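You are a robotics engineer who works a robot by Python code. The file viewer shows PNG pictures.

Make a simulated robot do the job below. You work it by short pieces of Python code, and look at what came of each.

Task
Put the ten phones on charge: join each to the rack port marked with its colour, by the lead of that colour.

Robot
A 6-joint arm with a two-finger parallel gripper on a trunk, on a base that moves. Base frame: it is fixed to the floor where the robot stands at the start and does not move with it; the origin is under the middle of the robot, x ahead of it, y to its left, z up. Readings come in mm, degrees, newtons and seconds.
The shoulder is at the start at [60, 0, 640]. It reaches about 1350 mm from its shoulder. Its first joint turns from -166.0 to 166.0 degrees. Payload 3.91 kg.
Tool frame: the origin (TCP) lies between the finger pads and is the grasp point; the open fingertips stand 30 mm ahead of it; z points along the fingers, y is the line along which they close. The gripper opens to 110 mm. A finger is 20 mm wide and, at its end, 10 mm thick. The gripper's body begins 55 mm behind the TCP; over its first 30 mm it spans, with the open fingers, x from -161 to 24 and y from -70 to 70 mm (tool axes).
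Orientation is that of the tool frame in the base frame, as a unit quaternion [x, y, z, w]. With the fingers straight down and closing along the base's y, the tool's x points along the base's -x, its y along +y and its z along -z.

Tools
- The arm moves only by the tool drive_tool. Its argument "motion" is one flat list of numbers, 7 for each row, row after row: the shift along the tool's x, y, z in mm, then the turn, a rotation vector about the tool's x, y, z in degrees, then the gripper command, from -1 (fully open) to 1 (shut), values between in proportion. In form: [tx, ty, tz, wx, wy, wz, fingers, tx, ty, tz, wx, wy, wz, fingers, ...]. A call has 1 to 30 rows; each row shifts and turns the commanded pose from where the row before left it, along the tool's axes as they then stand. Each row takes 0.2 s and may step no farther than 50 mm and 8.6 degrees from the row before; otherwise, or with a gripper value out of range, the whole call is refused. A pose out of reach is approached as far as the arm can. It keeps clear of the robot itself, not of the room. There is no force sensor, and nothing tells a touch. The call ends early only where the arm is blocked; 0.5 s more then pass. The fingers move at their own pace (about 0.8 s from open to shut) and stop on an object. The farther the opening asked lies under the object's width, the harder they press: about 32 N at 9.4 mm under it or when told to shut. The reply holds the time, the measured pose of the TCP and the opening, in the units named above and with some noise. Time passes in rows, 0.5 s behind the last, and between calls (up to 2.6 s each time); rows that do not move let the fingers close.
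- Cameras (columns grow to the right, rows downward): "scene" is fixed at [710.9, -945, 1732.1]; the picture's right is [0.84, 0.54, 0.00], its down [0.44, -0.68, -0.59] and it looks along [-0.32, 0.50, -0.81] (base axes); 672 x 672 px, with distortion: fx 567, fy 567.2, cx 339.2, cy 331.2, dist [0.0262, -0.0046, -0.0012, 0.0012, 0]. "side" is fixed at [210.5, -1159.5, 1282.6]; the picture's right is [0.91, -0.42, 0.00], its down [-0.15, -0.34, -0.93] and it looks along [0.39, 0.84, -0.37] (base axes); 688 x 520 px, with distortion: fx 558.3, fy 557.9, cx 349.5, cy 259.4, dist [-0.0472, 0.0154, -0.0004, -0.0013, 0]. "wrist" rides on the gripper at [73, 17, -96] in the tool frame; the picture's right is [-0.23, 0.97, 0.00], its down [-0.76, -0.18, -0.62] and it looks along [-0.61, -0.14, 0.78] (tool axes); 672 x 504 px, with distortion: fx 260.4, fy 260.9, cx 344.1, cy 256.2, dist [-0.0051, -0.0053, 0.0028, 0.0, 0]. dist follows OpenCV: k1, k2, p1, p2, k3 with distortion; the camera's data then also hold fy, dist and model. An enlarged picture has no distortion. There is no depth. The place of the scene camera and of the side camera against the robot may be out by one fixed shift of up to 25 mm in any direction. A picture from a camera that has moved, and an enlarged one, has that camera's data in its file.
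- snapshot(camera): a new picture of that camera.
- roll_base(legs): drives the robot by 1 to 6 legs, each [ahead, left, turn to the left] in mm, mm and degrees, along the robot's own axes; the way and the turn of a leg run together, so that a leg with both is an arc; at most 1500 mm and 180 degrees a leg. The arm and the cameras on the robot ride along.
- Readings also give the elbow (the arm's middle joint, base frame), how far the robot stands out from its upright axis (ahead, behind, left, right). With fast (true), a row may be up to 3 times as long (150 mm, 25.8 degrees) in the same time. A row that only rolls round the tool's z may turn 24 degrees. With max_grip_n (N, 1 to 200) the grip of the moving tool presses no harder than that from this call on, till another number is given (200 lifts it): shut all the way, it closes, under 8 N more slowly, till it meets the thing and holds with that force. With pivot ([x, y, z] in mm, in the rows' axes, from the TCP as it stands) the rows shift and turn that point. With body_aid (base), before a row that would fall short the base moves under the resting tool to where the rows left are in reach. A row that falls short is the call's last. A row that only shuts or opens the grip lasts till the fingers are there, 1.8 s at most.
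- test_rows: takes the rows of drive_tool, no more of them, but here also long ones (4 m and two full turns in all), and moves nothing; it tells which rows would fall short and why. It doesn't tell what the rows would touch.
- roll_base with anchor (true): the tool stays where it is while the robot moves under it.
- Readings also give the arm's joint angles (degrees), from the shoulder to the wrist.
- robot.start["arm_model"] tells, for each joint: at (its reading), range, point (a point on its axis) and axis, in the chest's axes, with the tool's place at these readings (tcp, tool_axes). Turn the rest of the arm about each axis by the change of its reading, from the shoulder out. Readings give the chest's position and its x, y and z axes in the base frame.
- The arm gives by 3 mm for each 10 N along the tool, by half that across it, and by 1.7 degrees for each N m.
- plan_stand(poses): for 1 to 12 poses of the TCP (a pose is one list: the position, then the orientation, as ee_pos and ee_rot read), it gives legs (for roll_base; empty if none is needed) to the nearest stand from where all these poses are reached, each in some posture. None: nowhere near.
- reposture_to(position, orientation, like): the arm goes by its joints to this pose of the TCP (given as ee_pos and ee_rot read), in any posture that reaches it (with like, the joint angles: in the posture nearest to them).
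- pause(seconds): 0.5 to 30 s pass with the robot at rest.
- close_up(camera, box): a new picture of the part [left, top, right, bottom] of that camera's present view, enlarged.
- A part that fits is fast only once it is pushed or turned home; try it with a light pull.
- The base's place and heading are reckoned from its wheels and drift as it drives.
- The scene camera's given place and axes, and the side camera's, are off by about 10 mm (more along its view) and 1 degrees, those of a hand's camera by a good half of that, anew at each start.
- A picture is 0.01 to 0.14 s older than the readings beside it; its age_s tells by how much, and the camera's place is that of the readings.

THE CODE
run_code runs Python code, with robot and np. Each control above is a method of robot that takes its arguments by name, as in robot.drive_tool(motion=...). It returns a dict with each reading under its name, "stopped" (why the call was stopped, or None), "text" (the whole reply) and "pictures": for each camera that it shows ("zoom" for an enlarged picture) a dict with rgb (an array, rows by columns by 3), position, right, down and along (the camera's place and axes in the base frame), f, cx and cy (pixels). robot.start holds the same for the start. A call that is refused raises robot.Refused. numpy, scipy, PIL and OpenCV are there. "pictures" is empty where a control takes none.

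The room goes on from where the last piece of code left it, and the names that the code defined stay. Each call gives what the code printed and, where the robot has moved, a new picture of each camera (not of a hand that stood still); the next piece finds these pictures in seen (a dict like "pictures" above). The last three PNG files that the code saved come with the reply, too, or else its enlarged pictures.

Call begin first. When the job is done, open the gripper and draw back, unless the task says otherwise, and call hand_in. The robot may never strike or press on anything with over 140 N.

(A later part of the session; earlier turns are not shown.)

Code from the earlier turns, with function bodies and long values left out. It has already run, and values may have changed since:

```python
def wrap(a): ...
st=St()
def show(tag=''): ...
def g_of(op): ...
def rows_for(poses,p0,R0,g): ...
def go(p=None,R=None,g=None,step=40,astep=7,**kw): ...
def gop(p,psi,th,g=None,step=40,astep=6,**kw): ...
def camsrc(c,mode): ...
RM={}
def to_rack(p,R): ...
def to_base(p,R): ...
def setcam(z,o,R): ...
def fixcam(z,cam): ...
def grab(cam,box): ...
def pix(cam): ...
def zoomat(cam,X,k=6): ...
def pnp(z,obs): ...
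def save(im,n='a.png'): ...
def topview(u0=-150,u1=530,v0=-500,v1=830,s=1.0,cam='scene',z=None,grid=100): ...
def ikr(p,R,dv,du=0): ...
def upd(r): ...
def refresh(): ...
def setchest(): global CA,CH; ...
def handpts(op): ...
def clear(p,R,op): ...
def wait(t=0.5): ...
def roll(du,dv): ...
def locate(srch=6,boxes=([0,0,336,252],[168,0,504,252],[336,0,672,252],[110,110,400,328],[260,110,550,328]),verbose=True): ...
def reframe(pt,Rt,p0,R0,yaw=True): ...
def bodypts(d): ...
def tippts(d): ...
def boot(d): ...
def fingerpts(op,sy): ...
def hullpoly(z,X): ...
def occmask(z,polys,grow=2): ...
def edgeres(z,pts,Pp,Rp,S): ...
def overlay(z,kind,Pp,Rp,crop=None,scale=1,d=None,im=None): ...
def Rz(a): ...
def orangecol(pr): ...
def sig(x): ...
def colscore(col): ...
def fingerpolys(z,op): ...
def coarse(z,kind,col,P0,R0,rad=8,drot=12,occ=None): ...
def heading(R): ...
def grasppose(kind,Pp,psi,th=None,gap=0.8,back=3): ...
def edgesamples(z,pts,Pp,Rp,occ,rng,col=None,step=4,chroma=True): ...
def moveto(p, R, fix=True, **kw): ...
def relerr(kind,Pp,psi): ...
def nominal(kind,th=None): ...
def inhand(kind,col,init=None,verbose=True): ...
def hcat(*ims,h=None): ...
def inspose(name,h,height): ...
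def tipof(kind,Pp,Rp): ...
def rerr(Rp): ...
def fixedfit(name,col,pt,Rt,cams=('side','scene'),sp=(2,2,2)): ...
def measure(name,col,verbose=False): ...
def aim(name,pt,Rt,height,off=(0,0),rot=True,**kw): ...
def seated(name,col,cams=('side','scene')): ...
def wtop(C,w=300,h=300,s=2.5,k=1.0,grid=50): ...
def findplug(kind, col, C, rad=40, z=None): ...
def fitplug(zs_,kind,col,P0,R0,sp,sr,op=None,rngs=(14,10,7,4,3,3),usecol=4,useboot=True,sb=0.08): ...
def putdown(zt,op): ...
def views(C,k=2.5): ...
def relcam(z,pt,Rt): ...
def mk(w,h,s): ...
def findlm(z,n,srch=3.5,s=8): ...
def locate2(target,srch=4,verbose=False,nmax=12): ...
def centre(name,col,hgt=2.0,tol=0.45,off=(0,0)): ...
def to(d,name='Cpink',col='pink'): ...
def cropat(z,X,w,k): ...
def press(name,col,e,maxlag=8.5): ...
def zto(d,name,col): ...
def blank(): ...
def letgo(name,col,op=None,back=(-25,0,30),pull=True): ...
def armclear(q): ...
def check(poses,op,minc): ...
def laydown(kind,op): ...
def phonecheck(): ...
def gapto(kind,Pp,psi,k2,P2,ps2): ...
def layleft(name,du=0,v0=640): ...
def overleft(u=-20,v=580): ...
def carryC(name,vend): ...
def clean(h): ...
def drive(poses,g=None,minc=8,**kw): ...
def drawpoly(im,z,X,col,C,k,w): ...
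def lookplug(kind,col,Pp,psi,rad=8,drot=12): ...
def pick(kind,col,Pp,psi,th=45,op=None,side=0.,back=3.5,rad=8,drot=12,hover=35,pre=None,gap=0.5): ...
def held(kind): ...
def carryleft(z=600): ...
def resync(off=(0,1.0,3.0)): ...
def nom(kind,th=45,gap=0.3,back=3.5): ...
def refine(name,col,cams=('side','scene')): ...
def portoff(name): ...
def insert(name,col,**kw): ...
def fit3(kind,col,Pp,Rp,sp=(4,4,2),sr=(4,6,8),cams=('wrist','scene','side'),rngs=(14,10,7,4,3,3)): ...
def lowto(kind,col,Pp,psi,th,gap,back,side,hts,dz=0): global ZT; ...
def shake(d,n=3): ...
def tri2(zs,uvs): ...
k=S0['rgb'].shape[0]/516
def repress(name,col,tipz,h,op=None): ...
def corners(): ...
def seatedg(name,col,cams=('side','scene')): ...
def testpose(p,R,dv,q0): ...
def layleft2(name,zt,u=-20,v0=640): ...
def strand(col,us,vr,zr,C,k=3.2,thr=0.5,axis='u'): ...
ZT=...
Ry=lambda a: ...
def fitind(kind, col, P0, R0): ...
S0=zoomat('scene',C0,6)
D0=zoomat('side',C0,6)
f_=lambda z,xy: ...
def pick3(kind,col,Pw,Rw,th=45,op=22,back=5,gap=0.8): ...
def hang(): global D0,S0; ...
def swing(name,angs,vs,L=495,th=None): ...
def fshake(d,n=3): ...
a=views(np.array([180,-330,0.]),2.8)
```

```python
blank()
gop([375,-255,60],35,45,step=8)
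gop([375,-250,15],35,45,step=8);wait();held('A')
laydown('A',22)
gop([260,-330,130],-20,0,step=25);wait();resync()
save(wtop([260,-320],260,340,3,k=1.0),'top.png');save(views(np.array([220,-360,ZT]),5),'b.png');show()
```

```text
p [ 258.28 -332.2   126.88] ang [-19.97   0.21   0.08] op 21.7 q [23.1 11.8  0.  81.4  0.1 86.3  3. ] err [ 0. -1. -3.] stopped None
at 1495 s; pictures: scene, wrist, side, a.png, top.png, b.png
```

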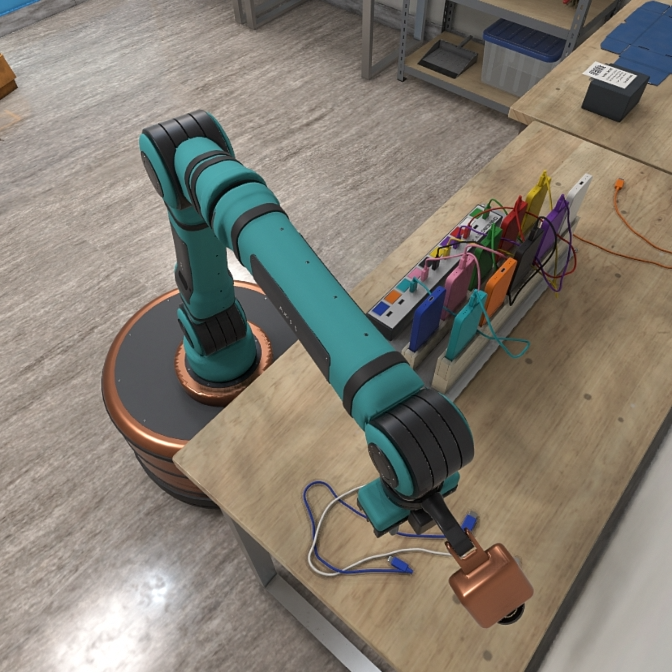

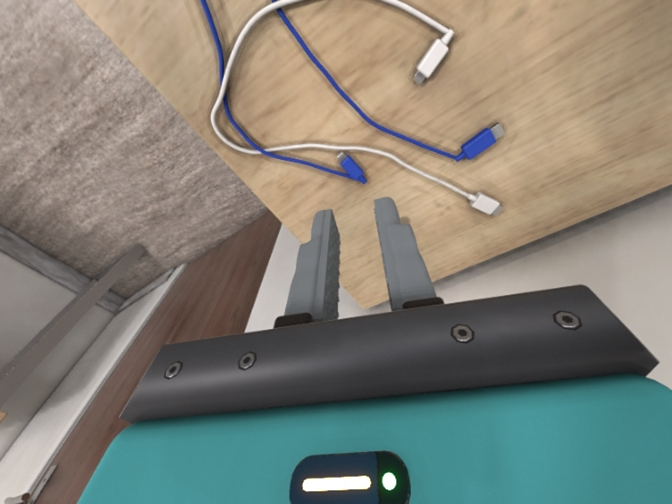

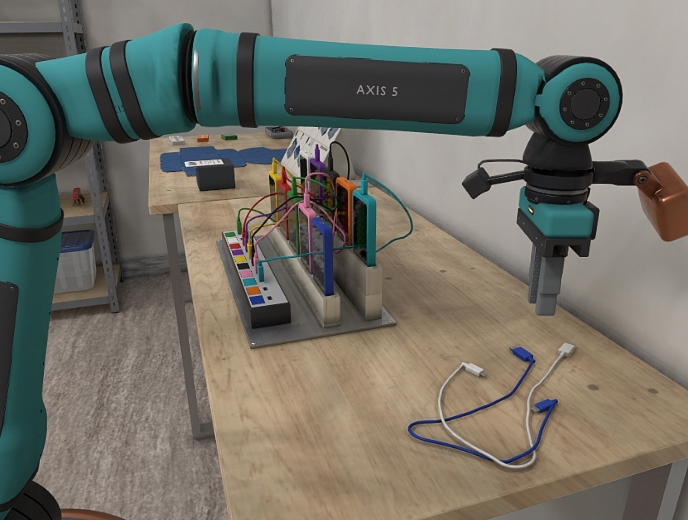

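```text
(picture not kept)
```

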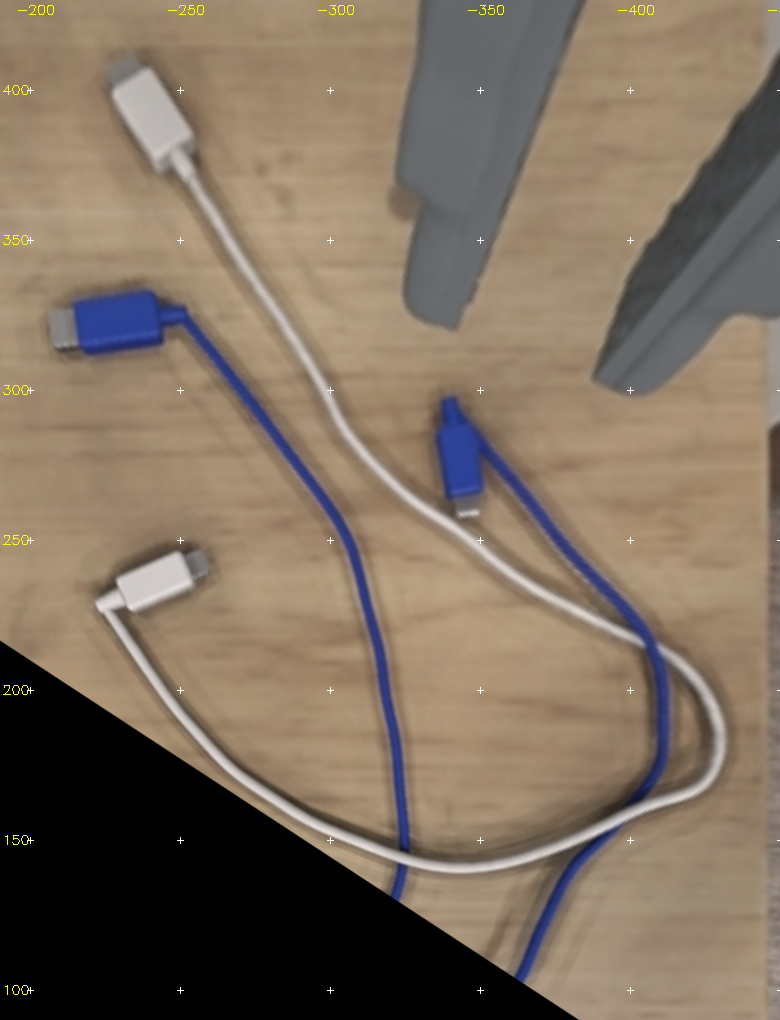

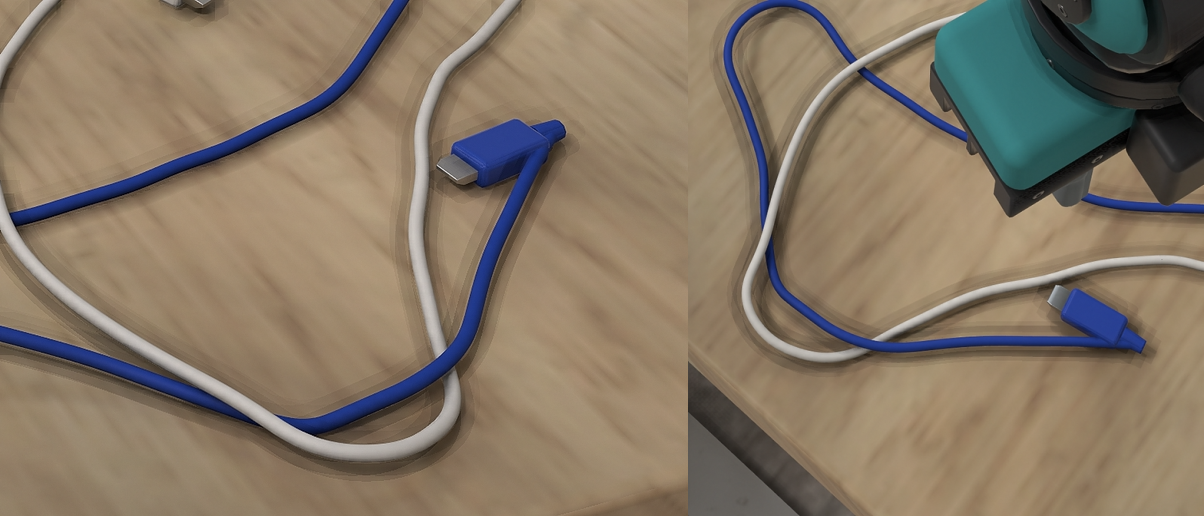

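```python
blank()
Pc,pc=findplug('C','blue',[277,-343],12)
gop([270,-340,40],5,10,g=g_of(28),step=20);wait()
Pc,pc,im0=lookplug('C','blue',Pc,pc)
psi=wrap(pc-180);print(psi)
p,R=grasppose('C',Pc,psi,10,1.5,-1);p=p+Rz(psi)@np.array([0,-2,0])
moveto(p+[0,0,12],R,step=8,minc=-4);wait();st.psi=psi
Pc,pc,im1=lookplug('C','blue',Pc,pc,4,3)
p,R=grasppose('C',Pc,psi,10,1.5,-1);p=p+Rz(psi)@np.array([0,-2,0])
moveto(p,R,step=5,minc=-4);wait()
save(hcat(im0,im1,zoomat('wrist',Pc,4)['rgb'],cropat(zoomat('side',Pc,6),Pc,300,1.5)),'b.png');show()
```

```text
find C blue [ 277.5 -343.   -38.2] 188 0.68
look C blue [ 280.18 -341.65  -38.16] psi -170.7 score 0.58 92 0.2 bias 0.02
9.287968593426285
look C blue [ 280.94 -341.68  -38.18] psi -170.2 score 0.63 118 0.18 bias -0.09
 p [ 286.35 -343.51   -9.59] ang [9.58 9.99 0.13] op 27.5 q [ 24.7  13.    0.   94.5   5.4  63.6 -30.3] err [ 0.77 -0.76 -2.45] stopped None
at 1500 s; pictures: scene, wrist, side, a.png, b.png
```

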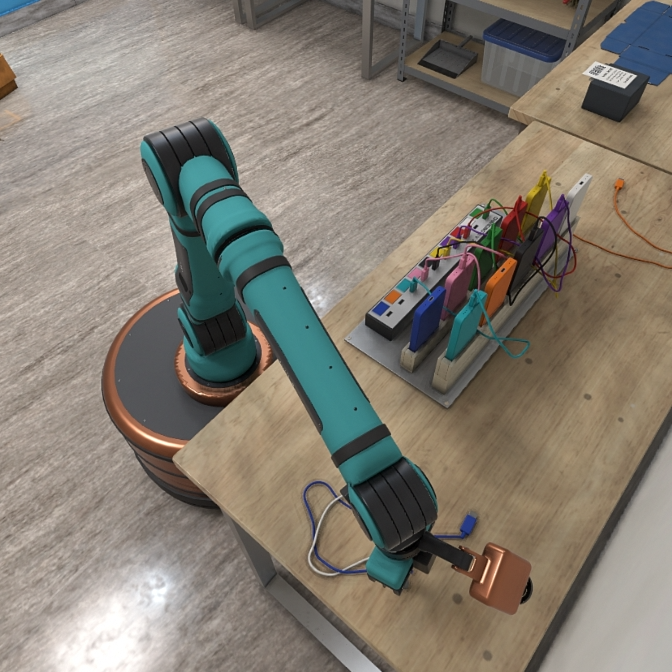

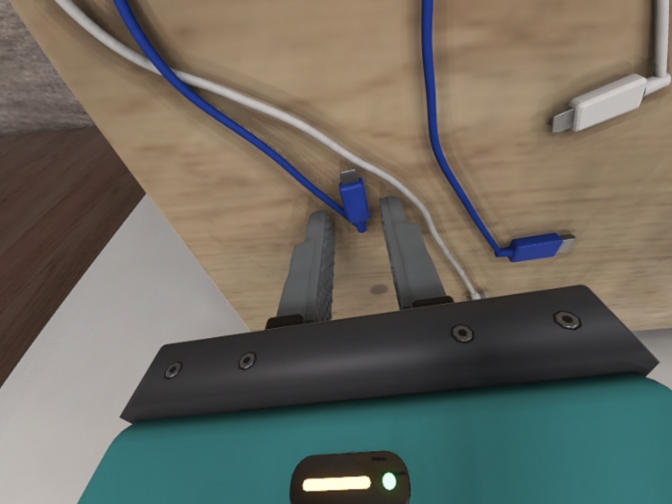

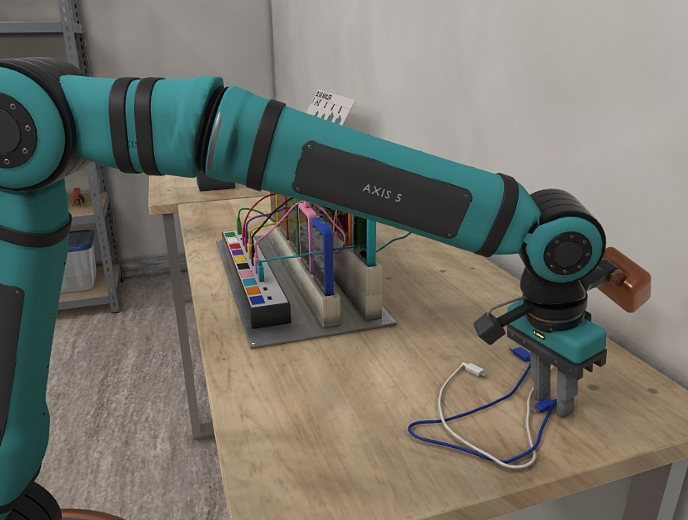

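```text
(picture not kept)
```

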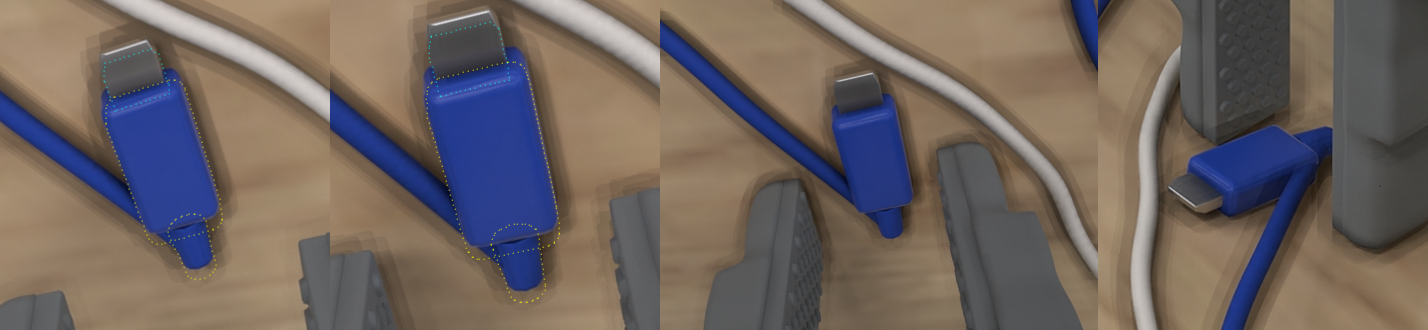

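```python
blank()
go(st.cp+[-4,0,-1],step=3,minc=-4);wait();zg=st.cp[2]
go(g=1.0,minc=-4);wait();go(st.cp+[0,0,25],step=6,minc=-4);wait();print(st.op)
a=views(np.array([240,-350,ZT+10]),5)
if st.op>3:
    gop([255,-315,zg+40],st.psi+25,10,step=8)
    gop([232,-285,zg+15],st.psi+15,10,step=8);wait();print(st.op)
save(np.vstack([a,views(np.array([220,-340,ZT+10]),5)]),'b.png');show()
```

```text
11.8
11.8
 p [ 232.37 -284.5     4.33] ang [48.97  9.65  0.01] op 11.8 q [ 22.7   8.    0.   99.5   9.5  68.5 -68.8] err [ 0.37  0.5  -2.53] stopped None
at 1509 s; pictures: scene, wrist, side, a.png, b.png
```

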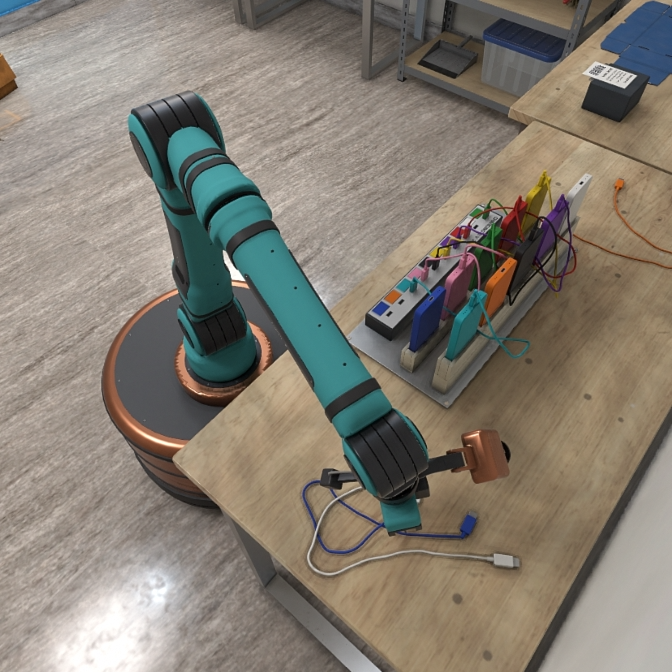

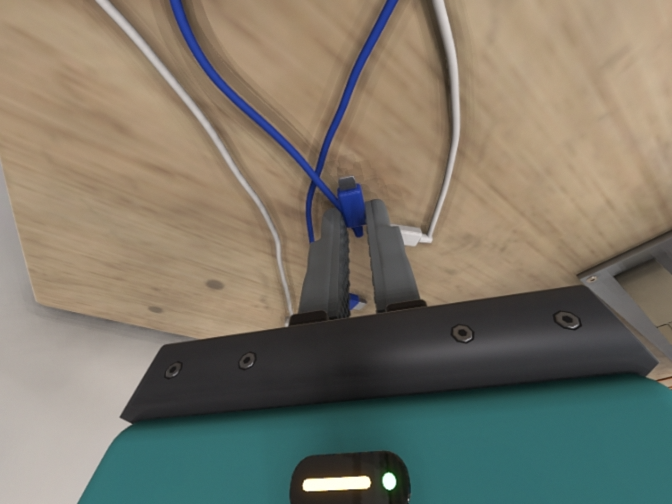

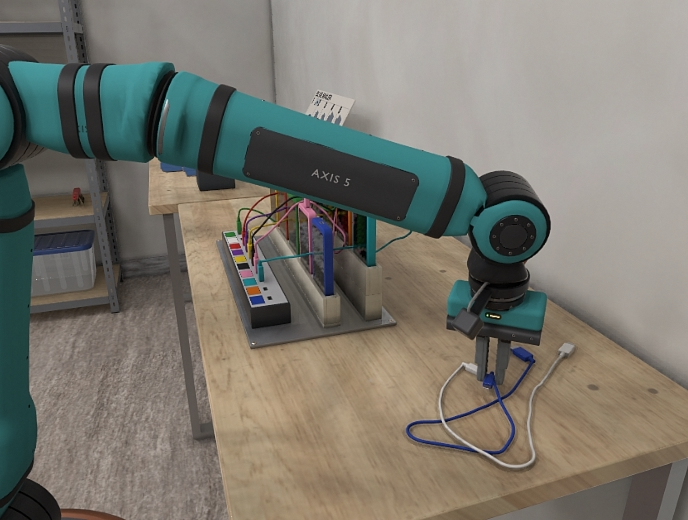

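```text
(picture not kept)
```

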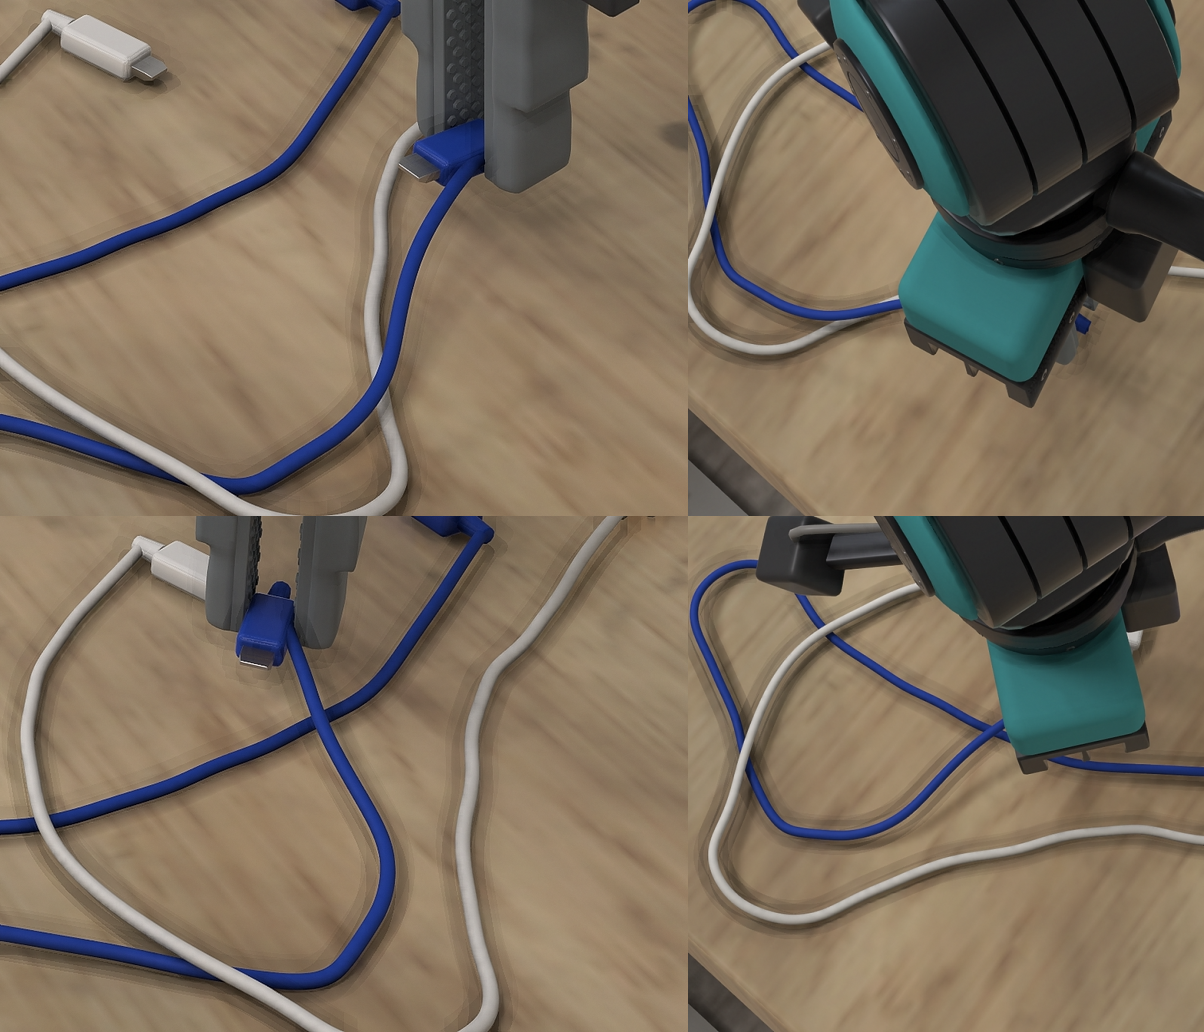

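```python
blank()
gop([228,-290,zg+3],st.psi,10,step=5,minc=-4)
go(g=g_of(22),minc=-4);wait();go(st.cp+[0,0,70],step=15,minc=-4)
gop([355,-265,80],35,25,step=25);wait();resync()
Pp,ps=findplug('A','white',[392,-241],15)
Pp,ps,im0=lookplug('A','white',Pp,ps)
im=pickw('A','white',Pp,ps,th=45,op=23,back=6,gap=0.8);corners()
save(np.hstack([im0,im]),'b.png');show()
```

```text
find A white [ 390.5 -239.5  -37.7] 32 0.69
look A white [ 390.16 -239.57  -38.08] psi 32.1 score 0.62 180 0.22 bias -0.01
look A white [ 395.98 -236.79  -37.34] psi 32.0 score 0.51 108 0.71 bias 0.27
look A white [ 396.21 -235.93  -37.55] psi 32.0 score 0.40 106 0.22 bias 0.23
look A white [ 399.   -234.44  -37.45] psi 33.9 score 0.00 90 0.75 bias 0.12
  to go [ 2.54 -0.08 -1.99] give 1.4
  opening 14.7
  in hand [-5.98  0.09  1.25] [ 0.01  2.7  -0.15]
finger corners in plug frame [[13.5, -0.0, 10.0], [-0.0, -0.0, -4.8]]
 p [ 379.37 -246.9    -1.93] ang [31.96 44.92  0.08] op 14.7 q [ 22.6  14.    0.   98.4  48.2  45.2 -76.9] err [ 1.23 -1.49 -2.91] stopped None
at 1522 s; pictures: scene, wrist, side, a.png, b.png
```

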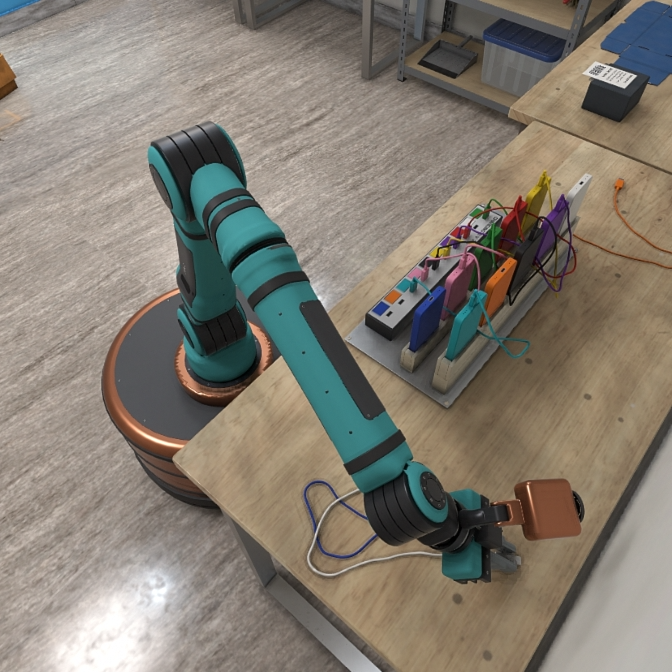

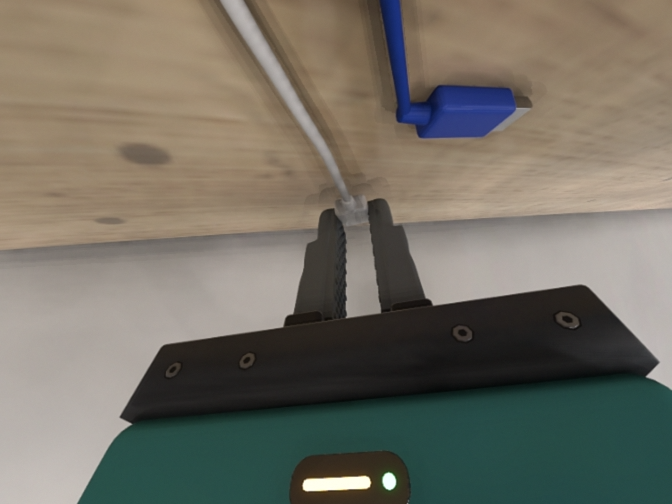

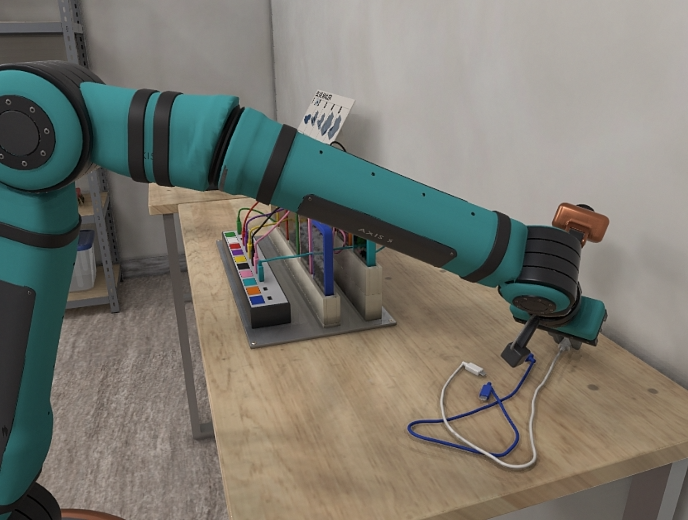

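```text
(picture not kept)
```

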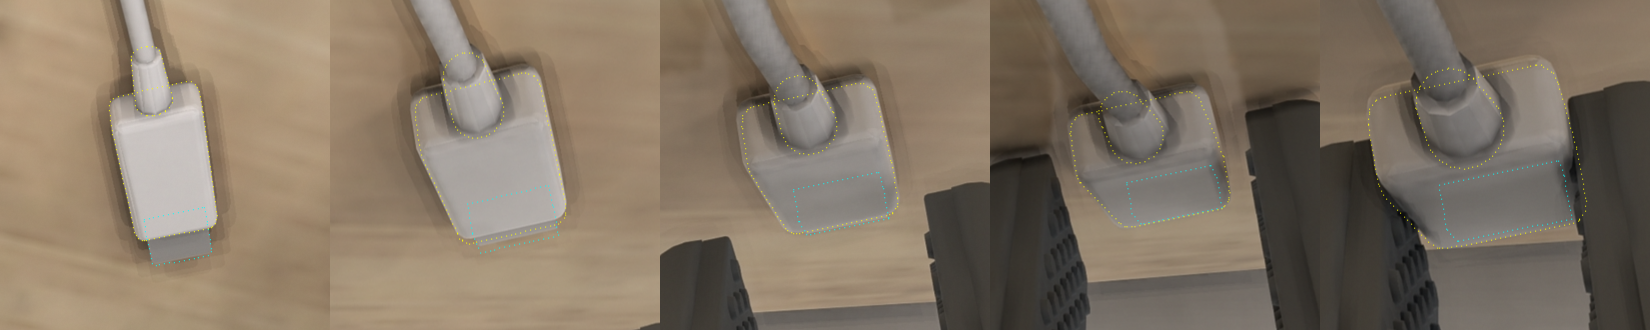

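```python
blank()
go(st.cp+[0,0,-11],step=4,minc=-4);go(g=g_of(22),minc=-4);wait()
go(st.cp+Rz(st.psi)@np.array([-5.5,0,-0.5]),step=3,minc=-4);wait()
go(g=1.0,minc=-4);wait();go(st.cp+[0,0,14],step=4,minc=-4);wait();held('A')
st.h=st.h0=nom('A',45,0.3,6);st.th=45
im0=overlay(zoomat('wrist',st.p+st.R@st.h[0],6),'A',st.p+st.R@st.h[0],st.R@st.h[1],crop=330)
gop([320,-300,100],25,45,step=12)
gop([210,-390,260],20,55,step=15)
gop([160,-330,420],20,65,step=12);wait();held('A')
a=views(np.array([200,-320,20.]),3.2)
gop([200,-240,590],25,75,step=12);wait(1);held('A')
save(im0,'c.png');save(np.vstack([a,views(np.array([200,-290,20.]),3.2)]),'b.png');show()
```

```text
p [ 197.63 -242.03  587.52] ang [24.81 75.37  0.01] op 14.6 q [ 30.6  -1.9   0.   64.   54.9  63.9 -48.4] err [-2.37 -2.03 -2.48] stopped None
at 1545 s; pictures: scene, wrist, side, a.png, c.png, b.png
```

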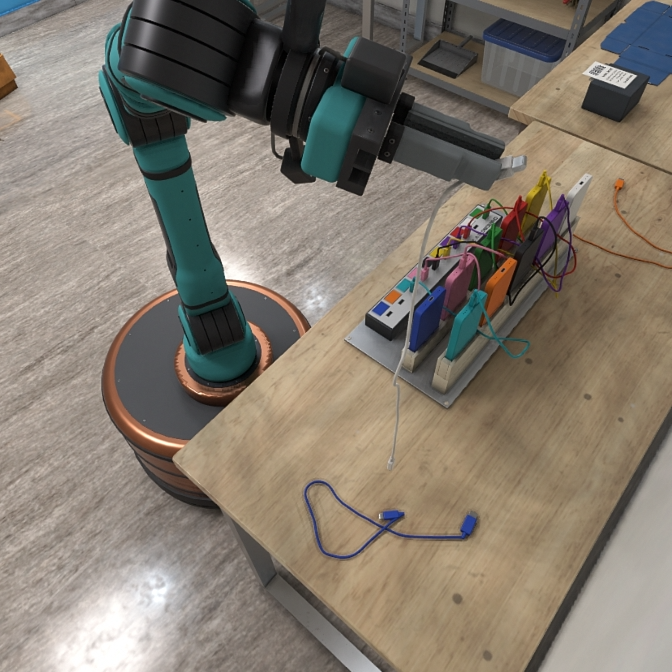

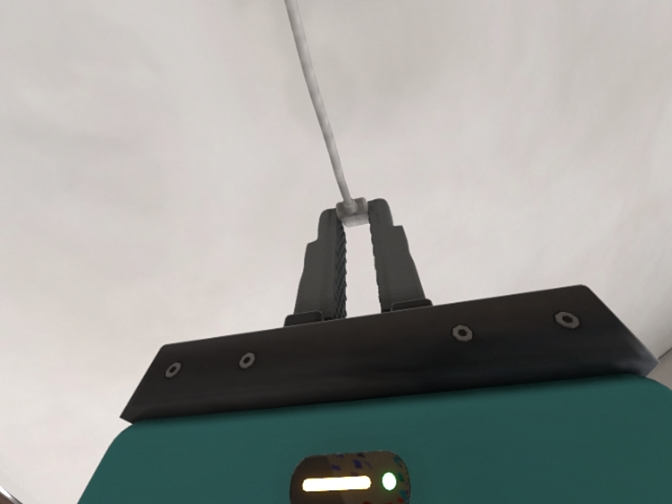

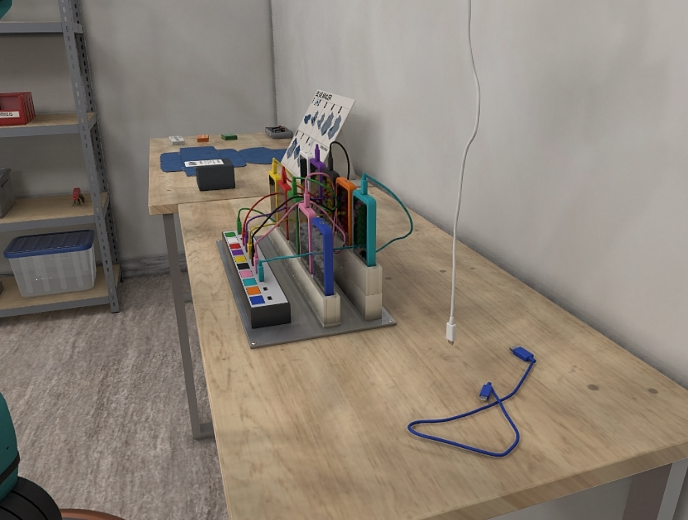

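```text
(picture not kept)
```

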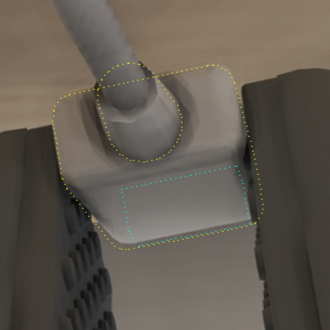

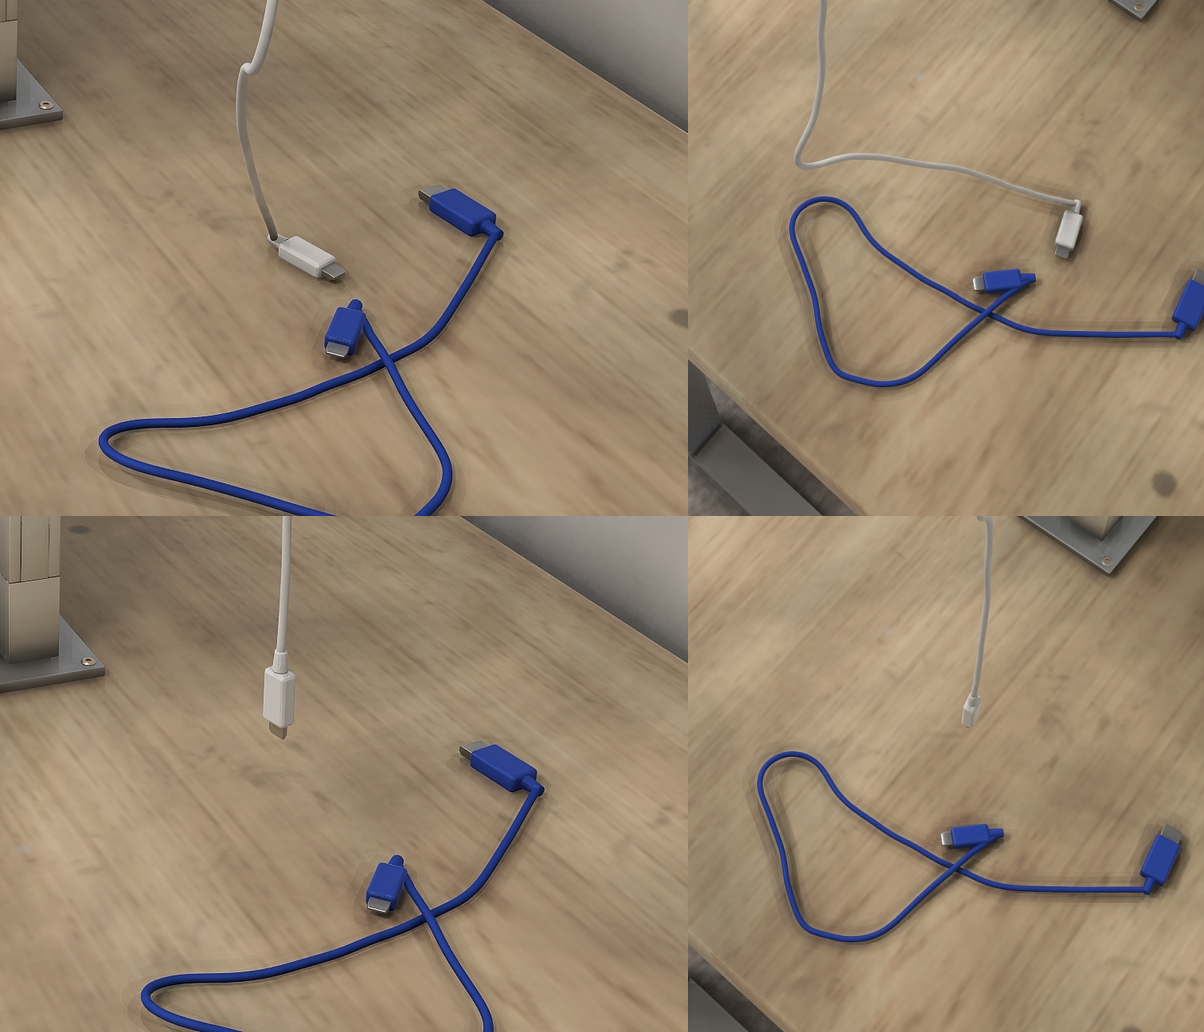

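```python
blank()
gop([30,-230,600],28,75,step=15)
carryleft()
save(hang(),'b.png');show()
```

```text
boot [-29.32 634.9  536.12]
 p [-29.52 619.14 554.13] ang [89.7  90.12 -0.37] op 14.5 q [-47.3  11.8   0.   57.6  64.7  40.9 -58.3] err [ 0.48 -0.86 -5.87] stopped None
at 1566 s; pictures: scene, wrist, side, a.png, b.png
```

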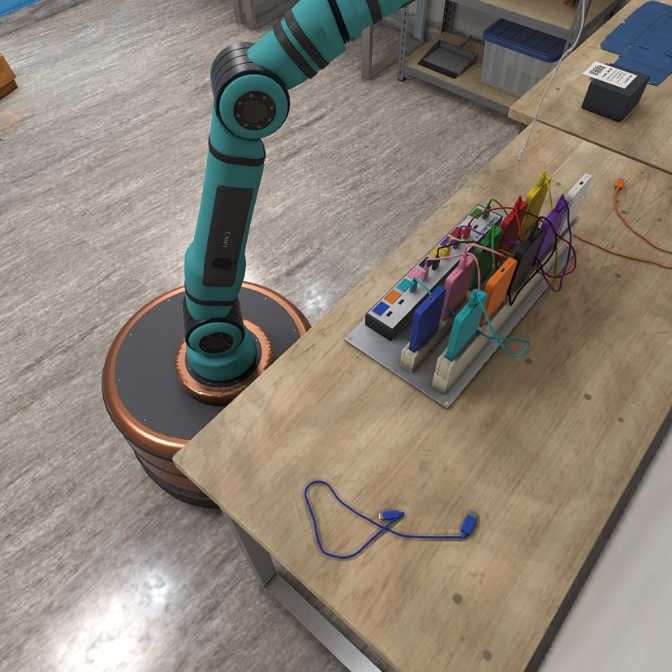

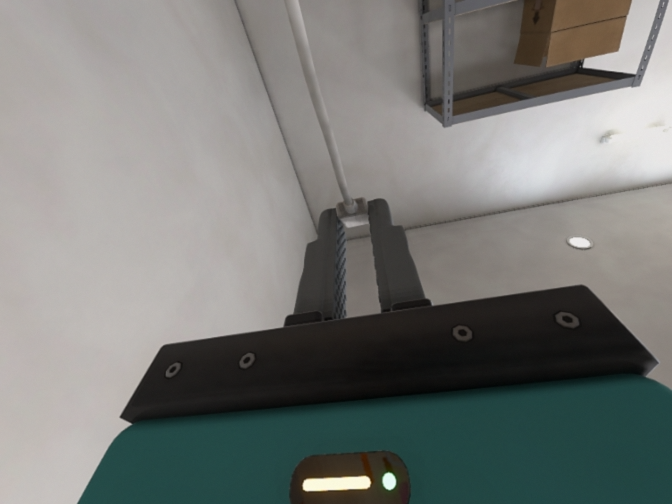

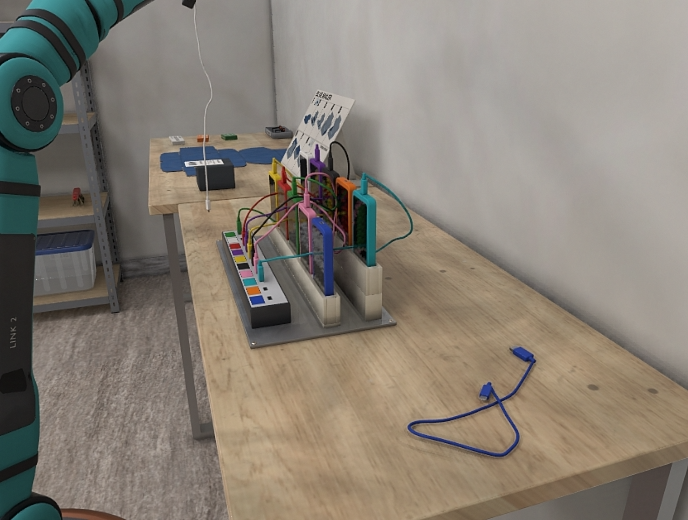

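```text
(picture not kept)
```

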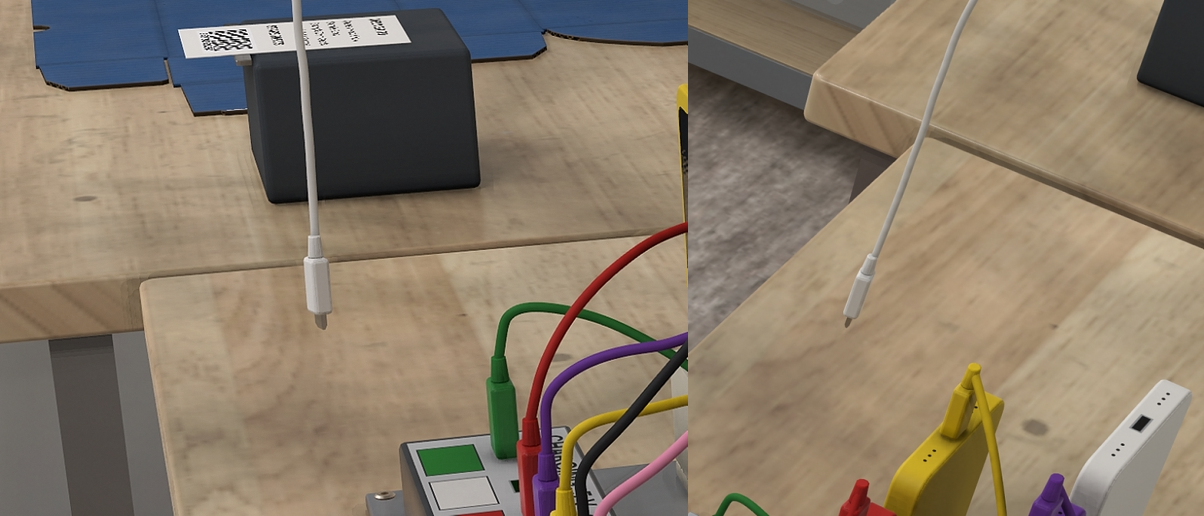

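```python
blank()
T=tri2([D0,S0],[(321,328),((847-688)*k,326*k)]);print(T,T[2]-ZT)
zt=560-(T[2]-ZT)
gop([35,690,zt+22],90,88,step=8);wait(1.5)
gop([35,690,zt+4],90,88,step=4);wait(1)
gop([25,684,zt-6],90,88,step=4)
gop([-40,635,zt-40],90,82,step=8);wait()
a=views(np.array([0,640,-10.]),6)
gop([-50,510,360],90,45,step=15)
gop([-40,400,230],130,5,step=15,astep=5)
gop([-55,304,160],180,-45,step=15,astep=5);wait();held('A')
save(np.vstack([a,views(np.array([0,480,20.]),3.5)]),'b.png');show()
```

```text
[-46.69 565.55 -11.06] 31.14396614684017
 p [-54.21 302.18 155.16] ang [179.79 -45.46   0.03] op 14.5 q [ -55.4  -10.9    0.   110.   -44.5   63.6 -103.8] err [ 0.79 -1.82 -4.84] stopped None
at 1591 s; pictures: scene, wrist, side, a.png, b.png
```

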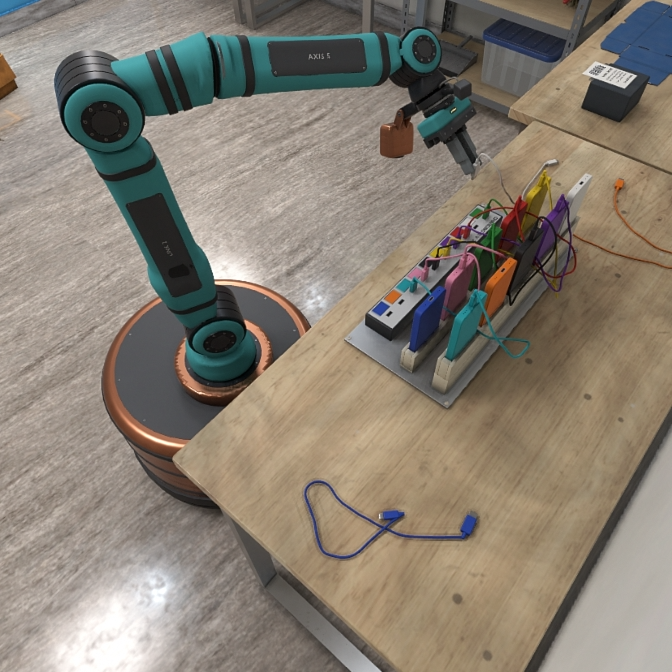

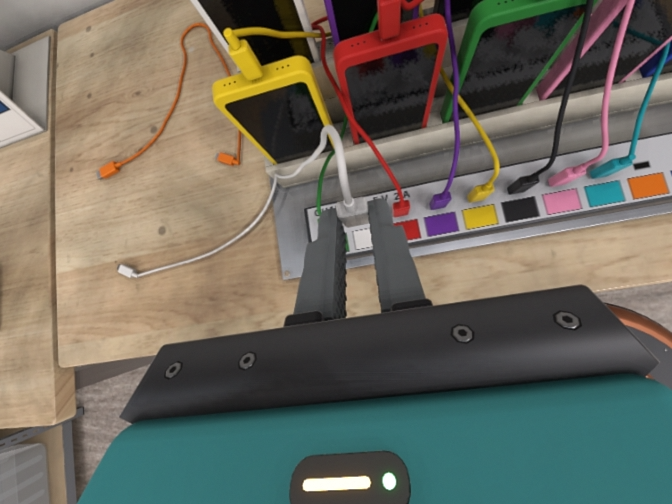

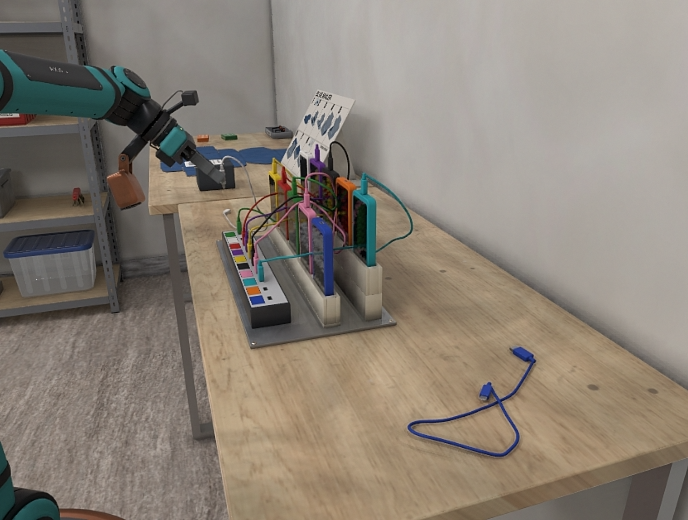

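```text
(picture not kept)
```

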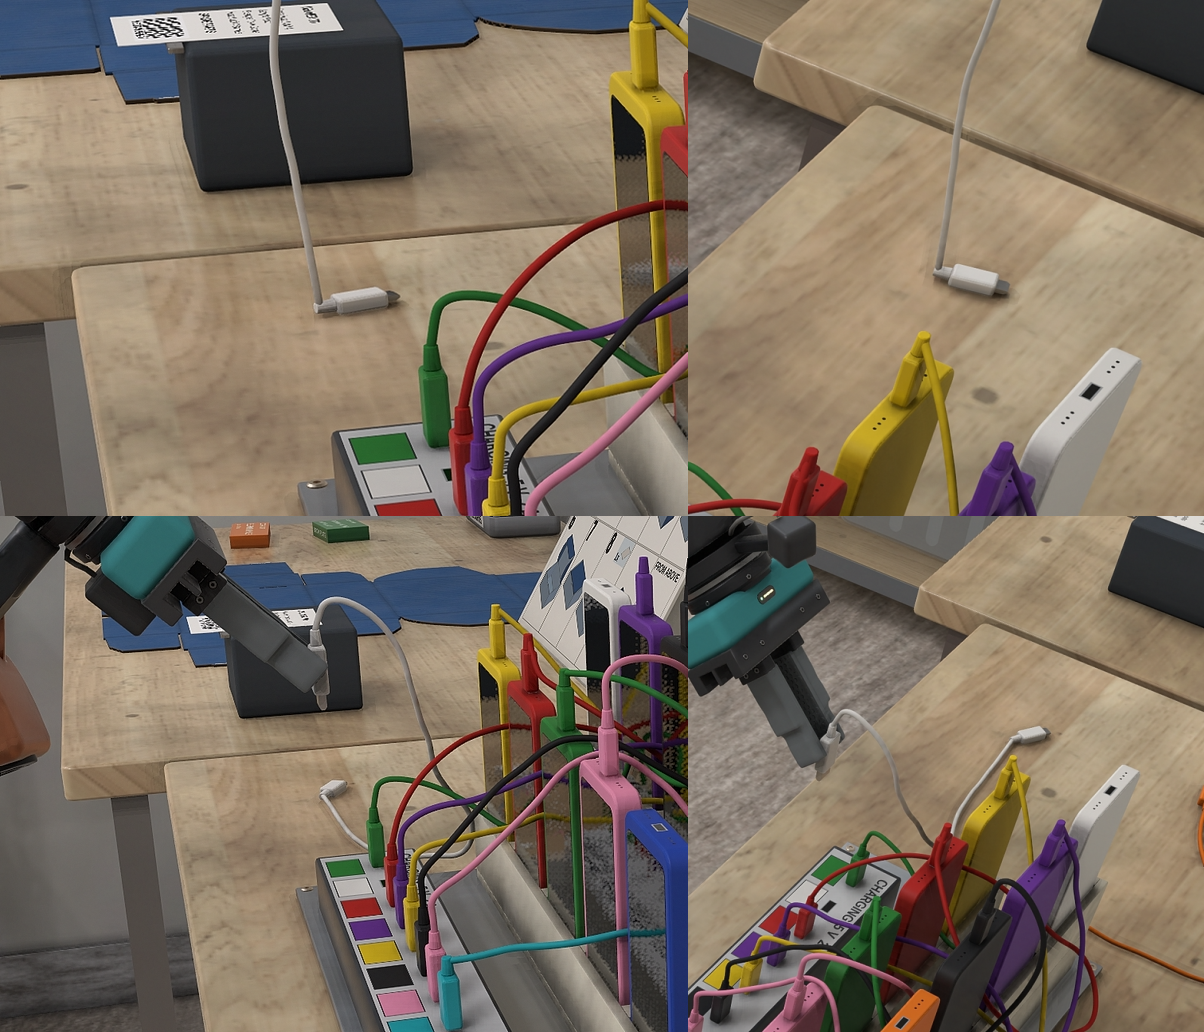

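```python
blank();resync()
pt,Rt,im=refine('Awhite','white');corners();h1=st.h
st.h0=clean(st.h) 
pt,Rt,im2=refine('Awhite','white');corners()
save(np.vstack([im,im2]),'b.png');show()
```

```text
refine x [-0.71  0.09 -0.37  0.02  0.27 -0.04 -0.01 -0.06 -0.03] [69, 52, 64] 0.45
finger corners in plug frame [[8.6, -0.1, 10.1], [-5.5, -0.1, -4.1]]
  refine x [ 0.03  0.05 -0.02  0.02  0.04 -0.04 -0.01 -0.05 -0.03] [69, 53, 64] 0.47
finger corners in plug frame [[8.6, -0.1, 10.2], [-5.5, -0.1, -4.1]]
 p [-54.22 302.19 155.16] ang [179.78 -45.46   0.02] op 14.5 q [ -55.4  -10.9    0.   110.   -44.5   63.6 -103.8] err [ 0. -1. -3.] stopped None
at 1592 s; pictures: scene, wrist, side, a.png, b.png
```

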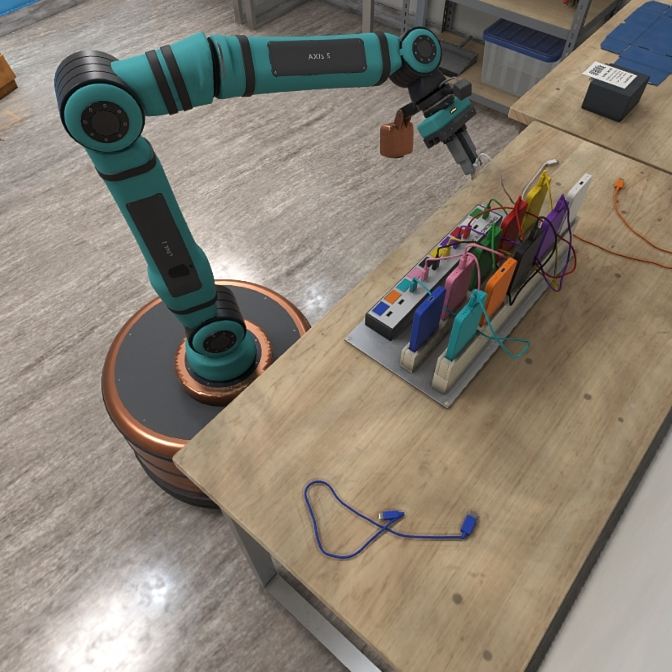

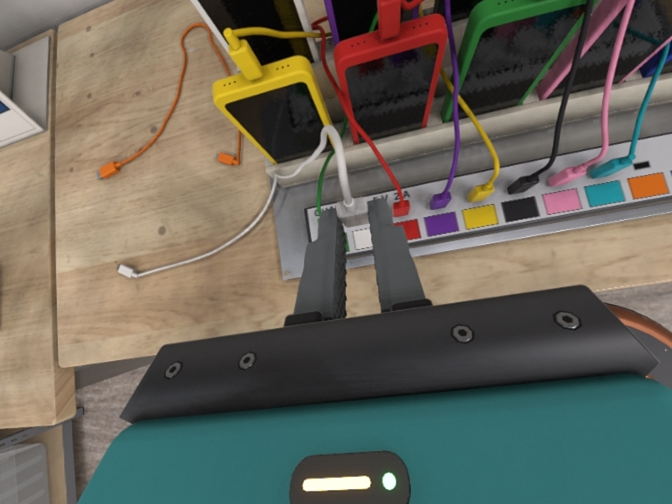

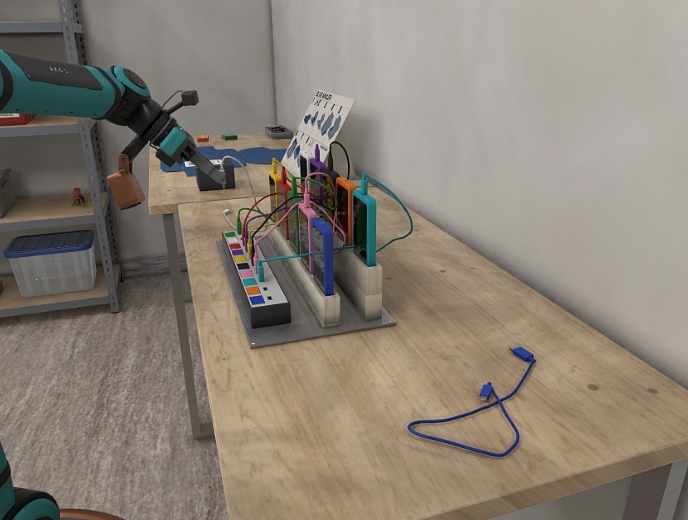

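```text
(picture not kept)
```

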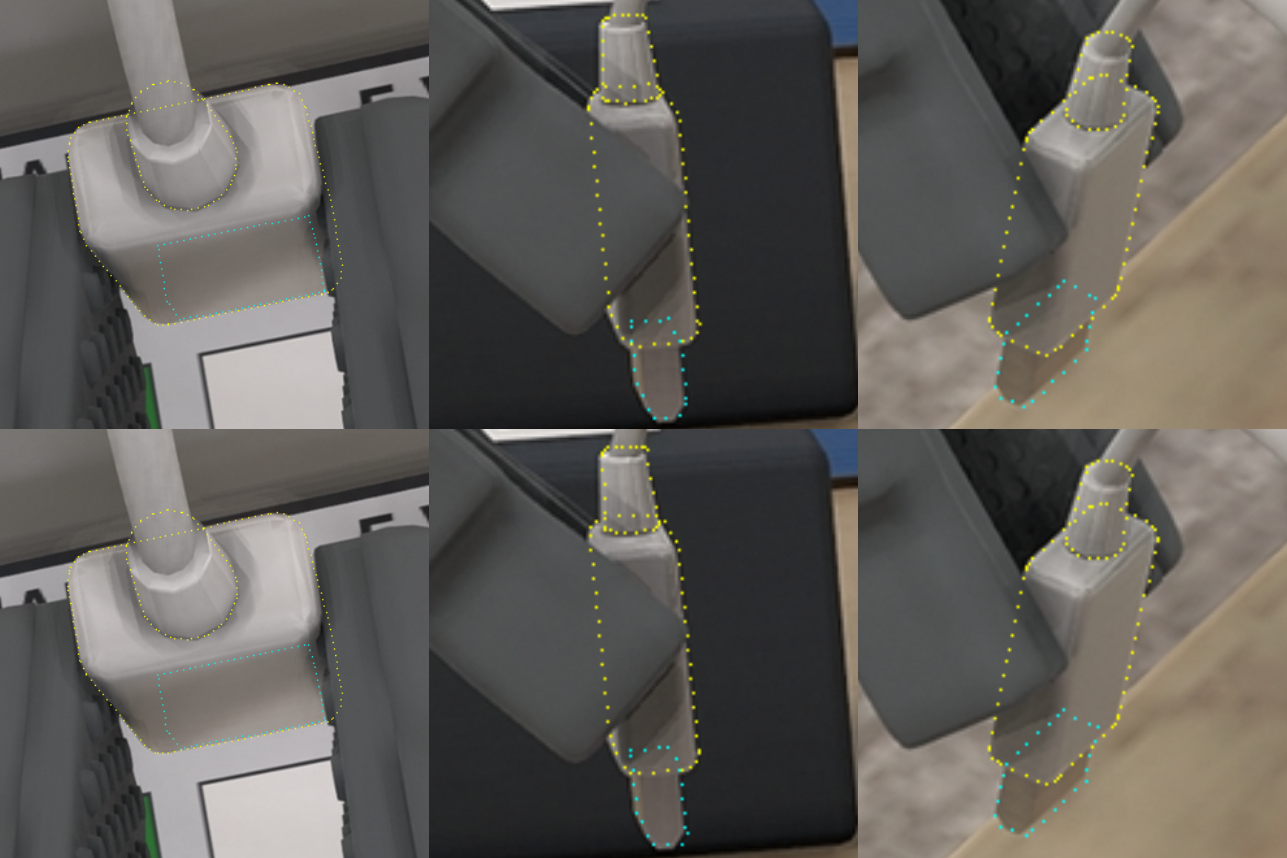

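```python
blank()
p,R=inspose('Awhite',st.h,30);go(p+[-15,0,15],R,step=12);go(p,R,step=6);wait();held('A')
pt,Rt,e=measure('Awhite','white',verbose=True)
save(views(RM['Awhite']+[0,0,30.],5),'b.png');show()
```

```text
marks ['Spurple', 'Syellow', 'Sblack'] e [0.35 0.86 0.36] dp [-0.66  1.95  1.3 ] dr [-0.01  0.    0.02]
  wrist: tip [ 0.03 -0.28 26.68] rot [ 0.03 -0.04 -0.23]
 p [-23.49 301.94  68.16] ang [179.77 -44.74  -0.01] op 14.5 q [-52.3  -8.1   0.  116.2 -47.   55.2 -99.2] err [ 0.66 -2.16 -4.64] stopped None
at 1595 s; pictures: scene, wrist, side, a.png, b.png
```

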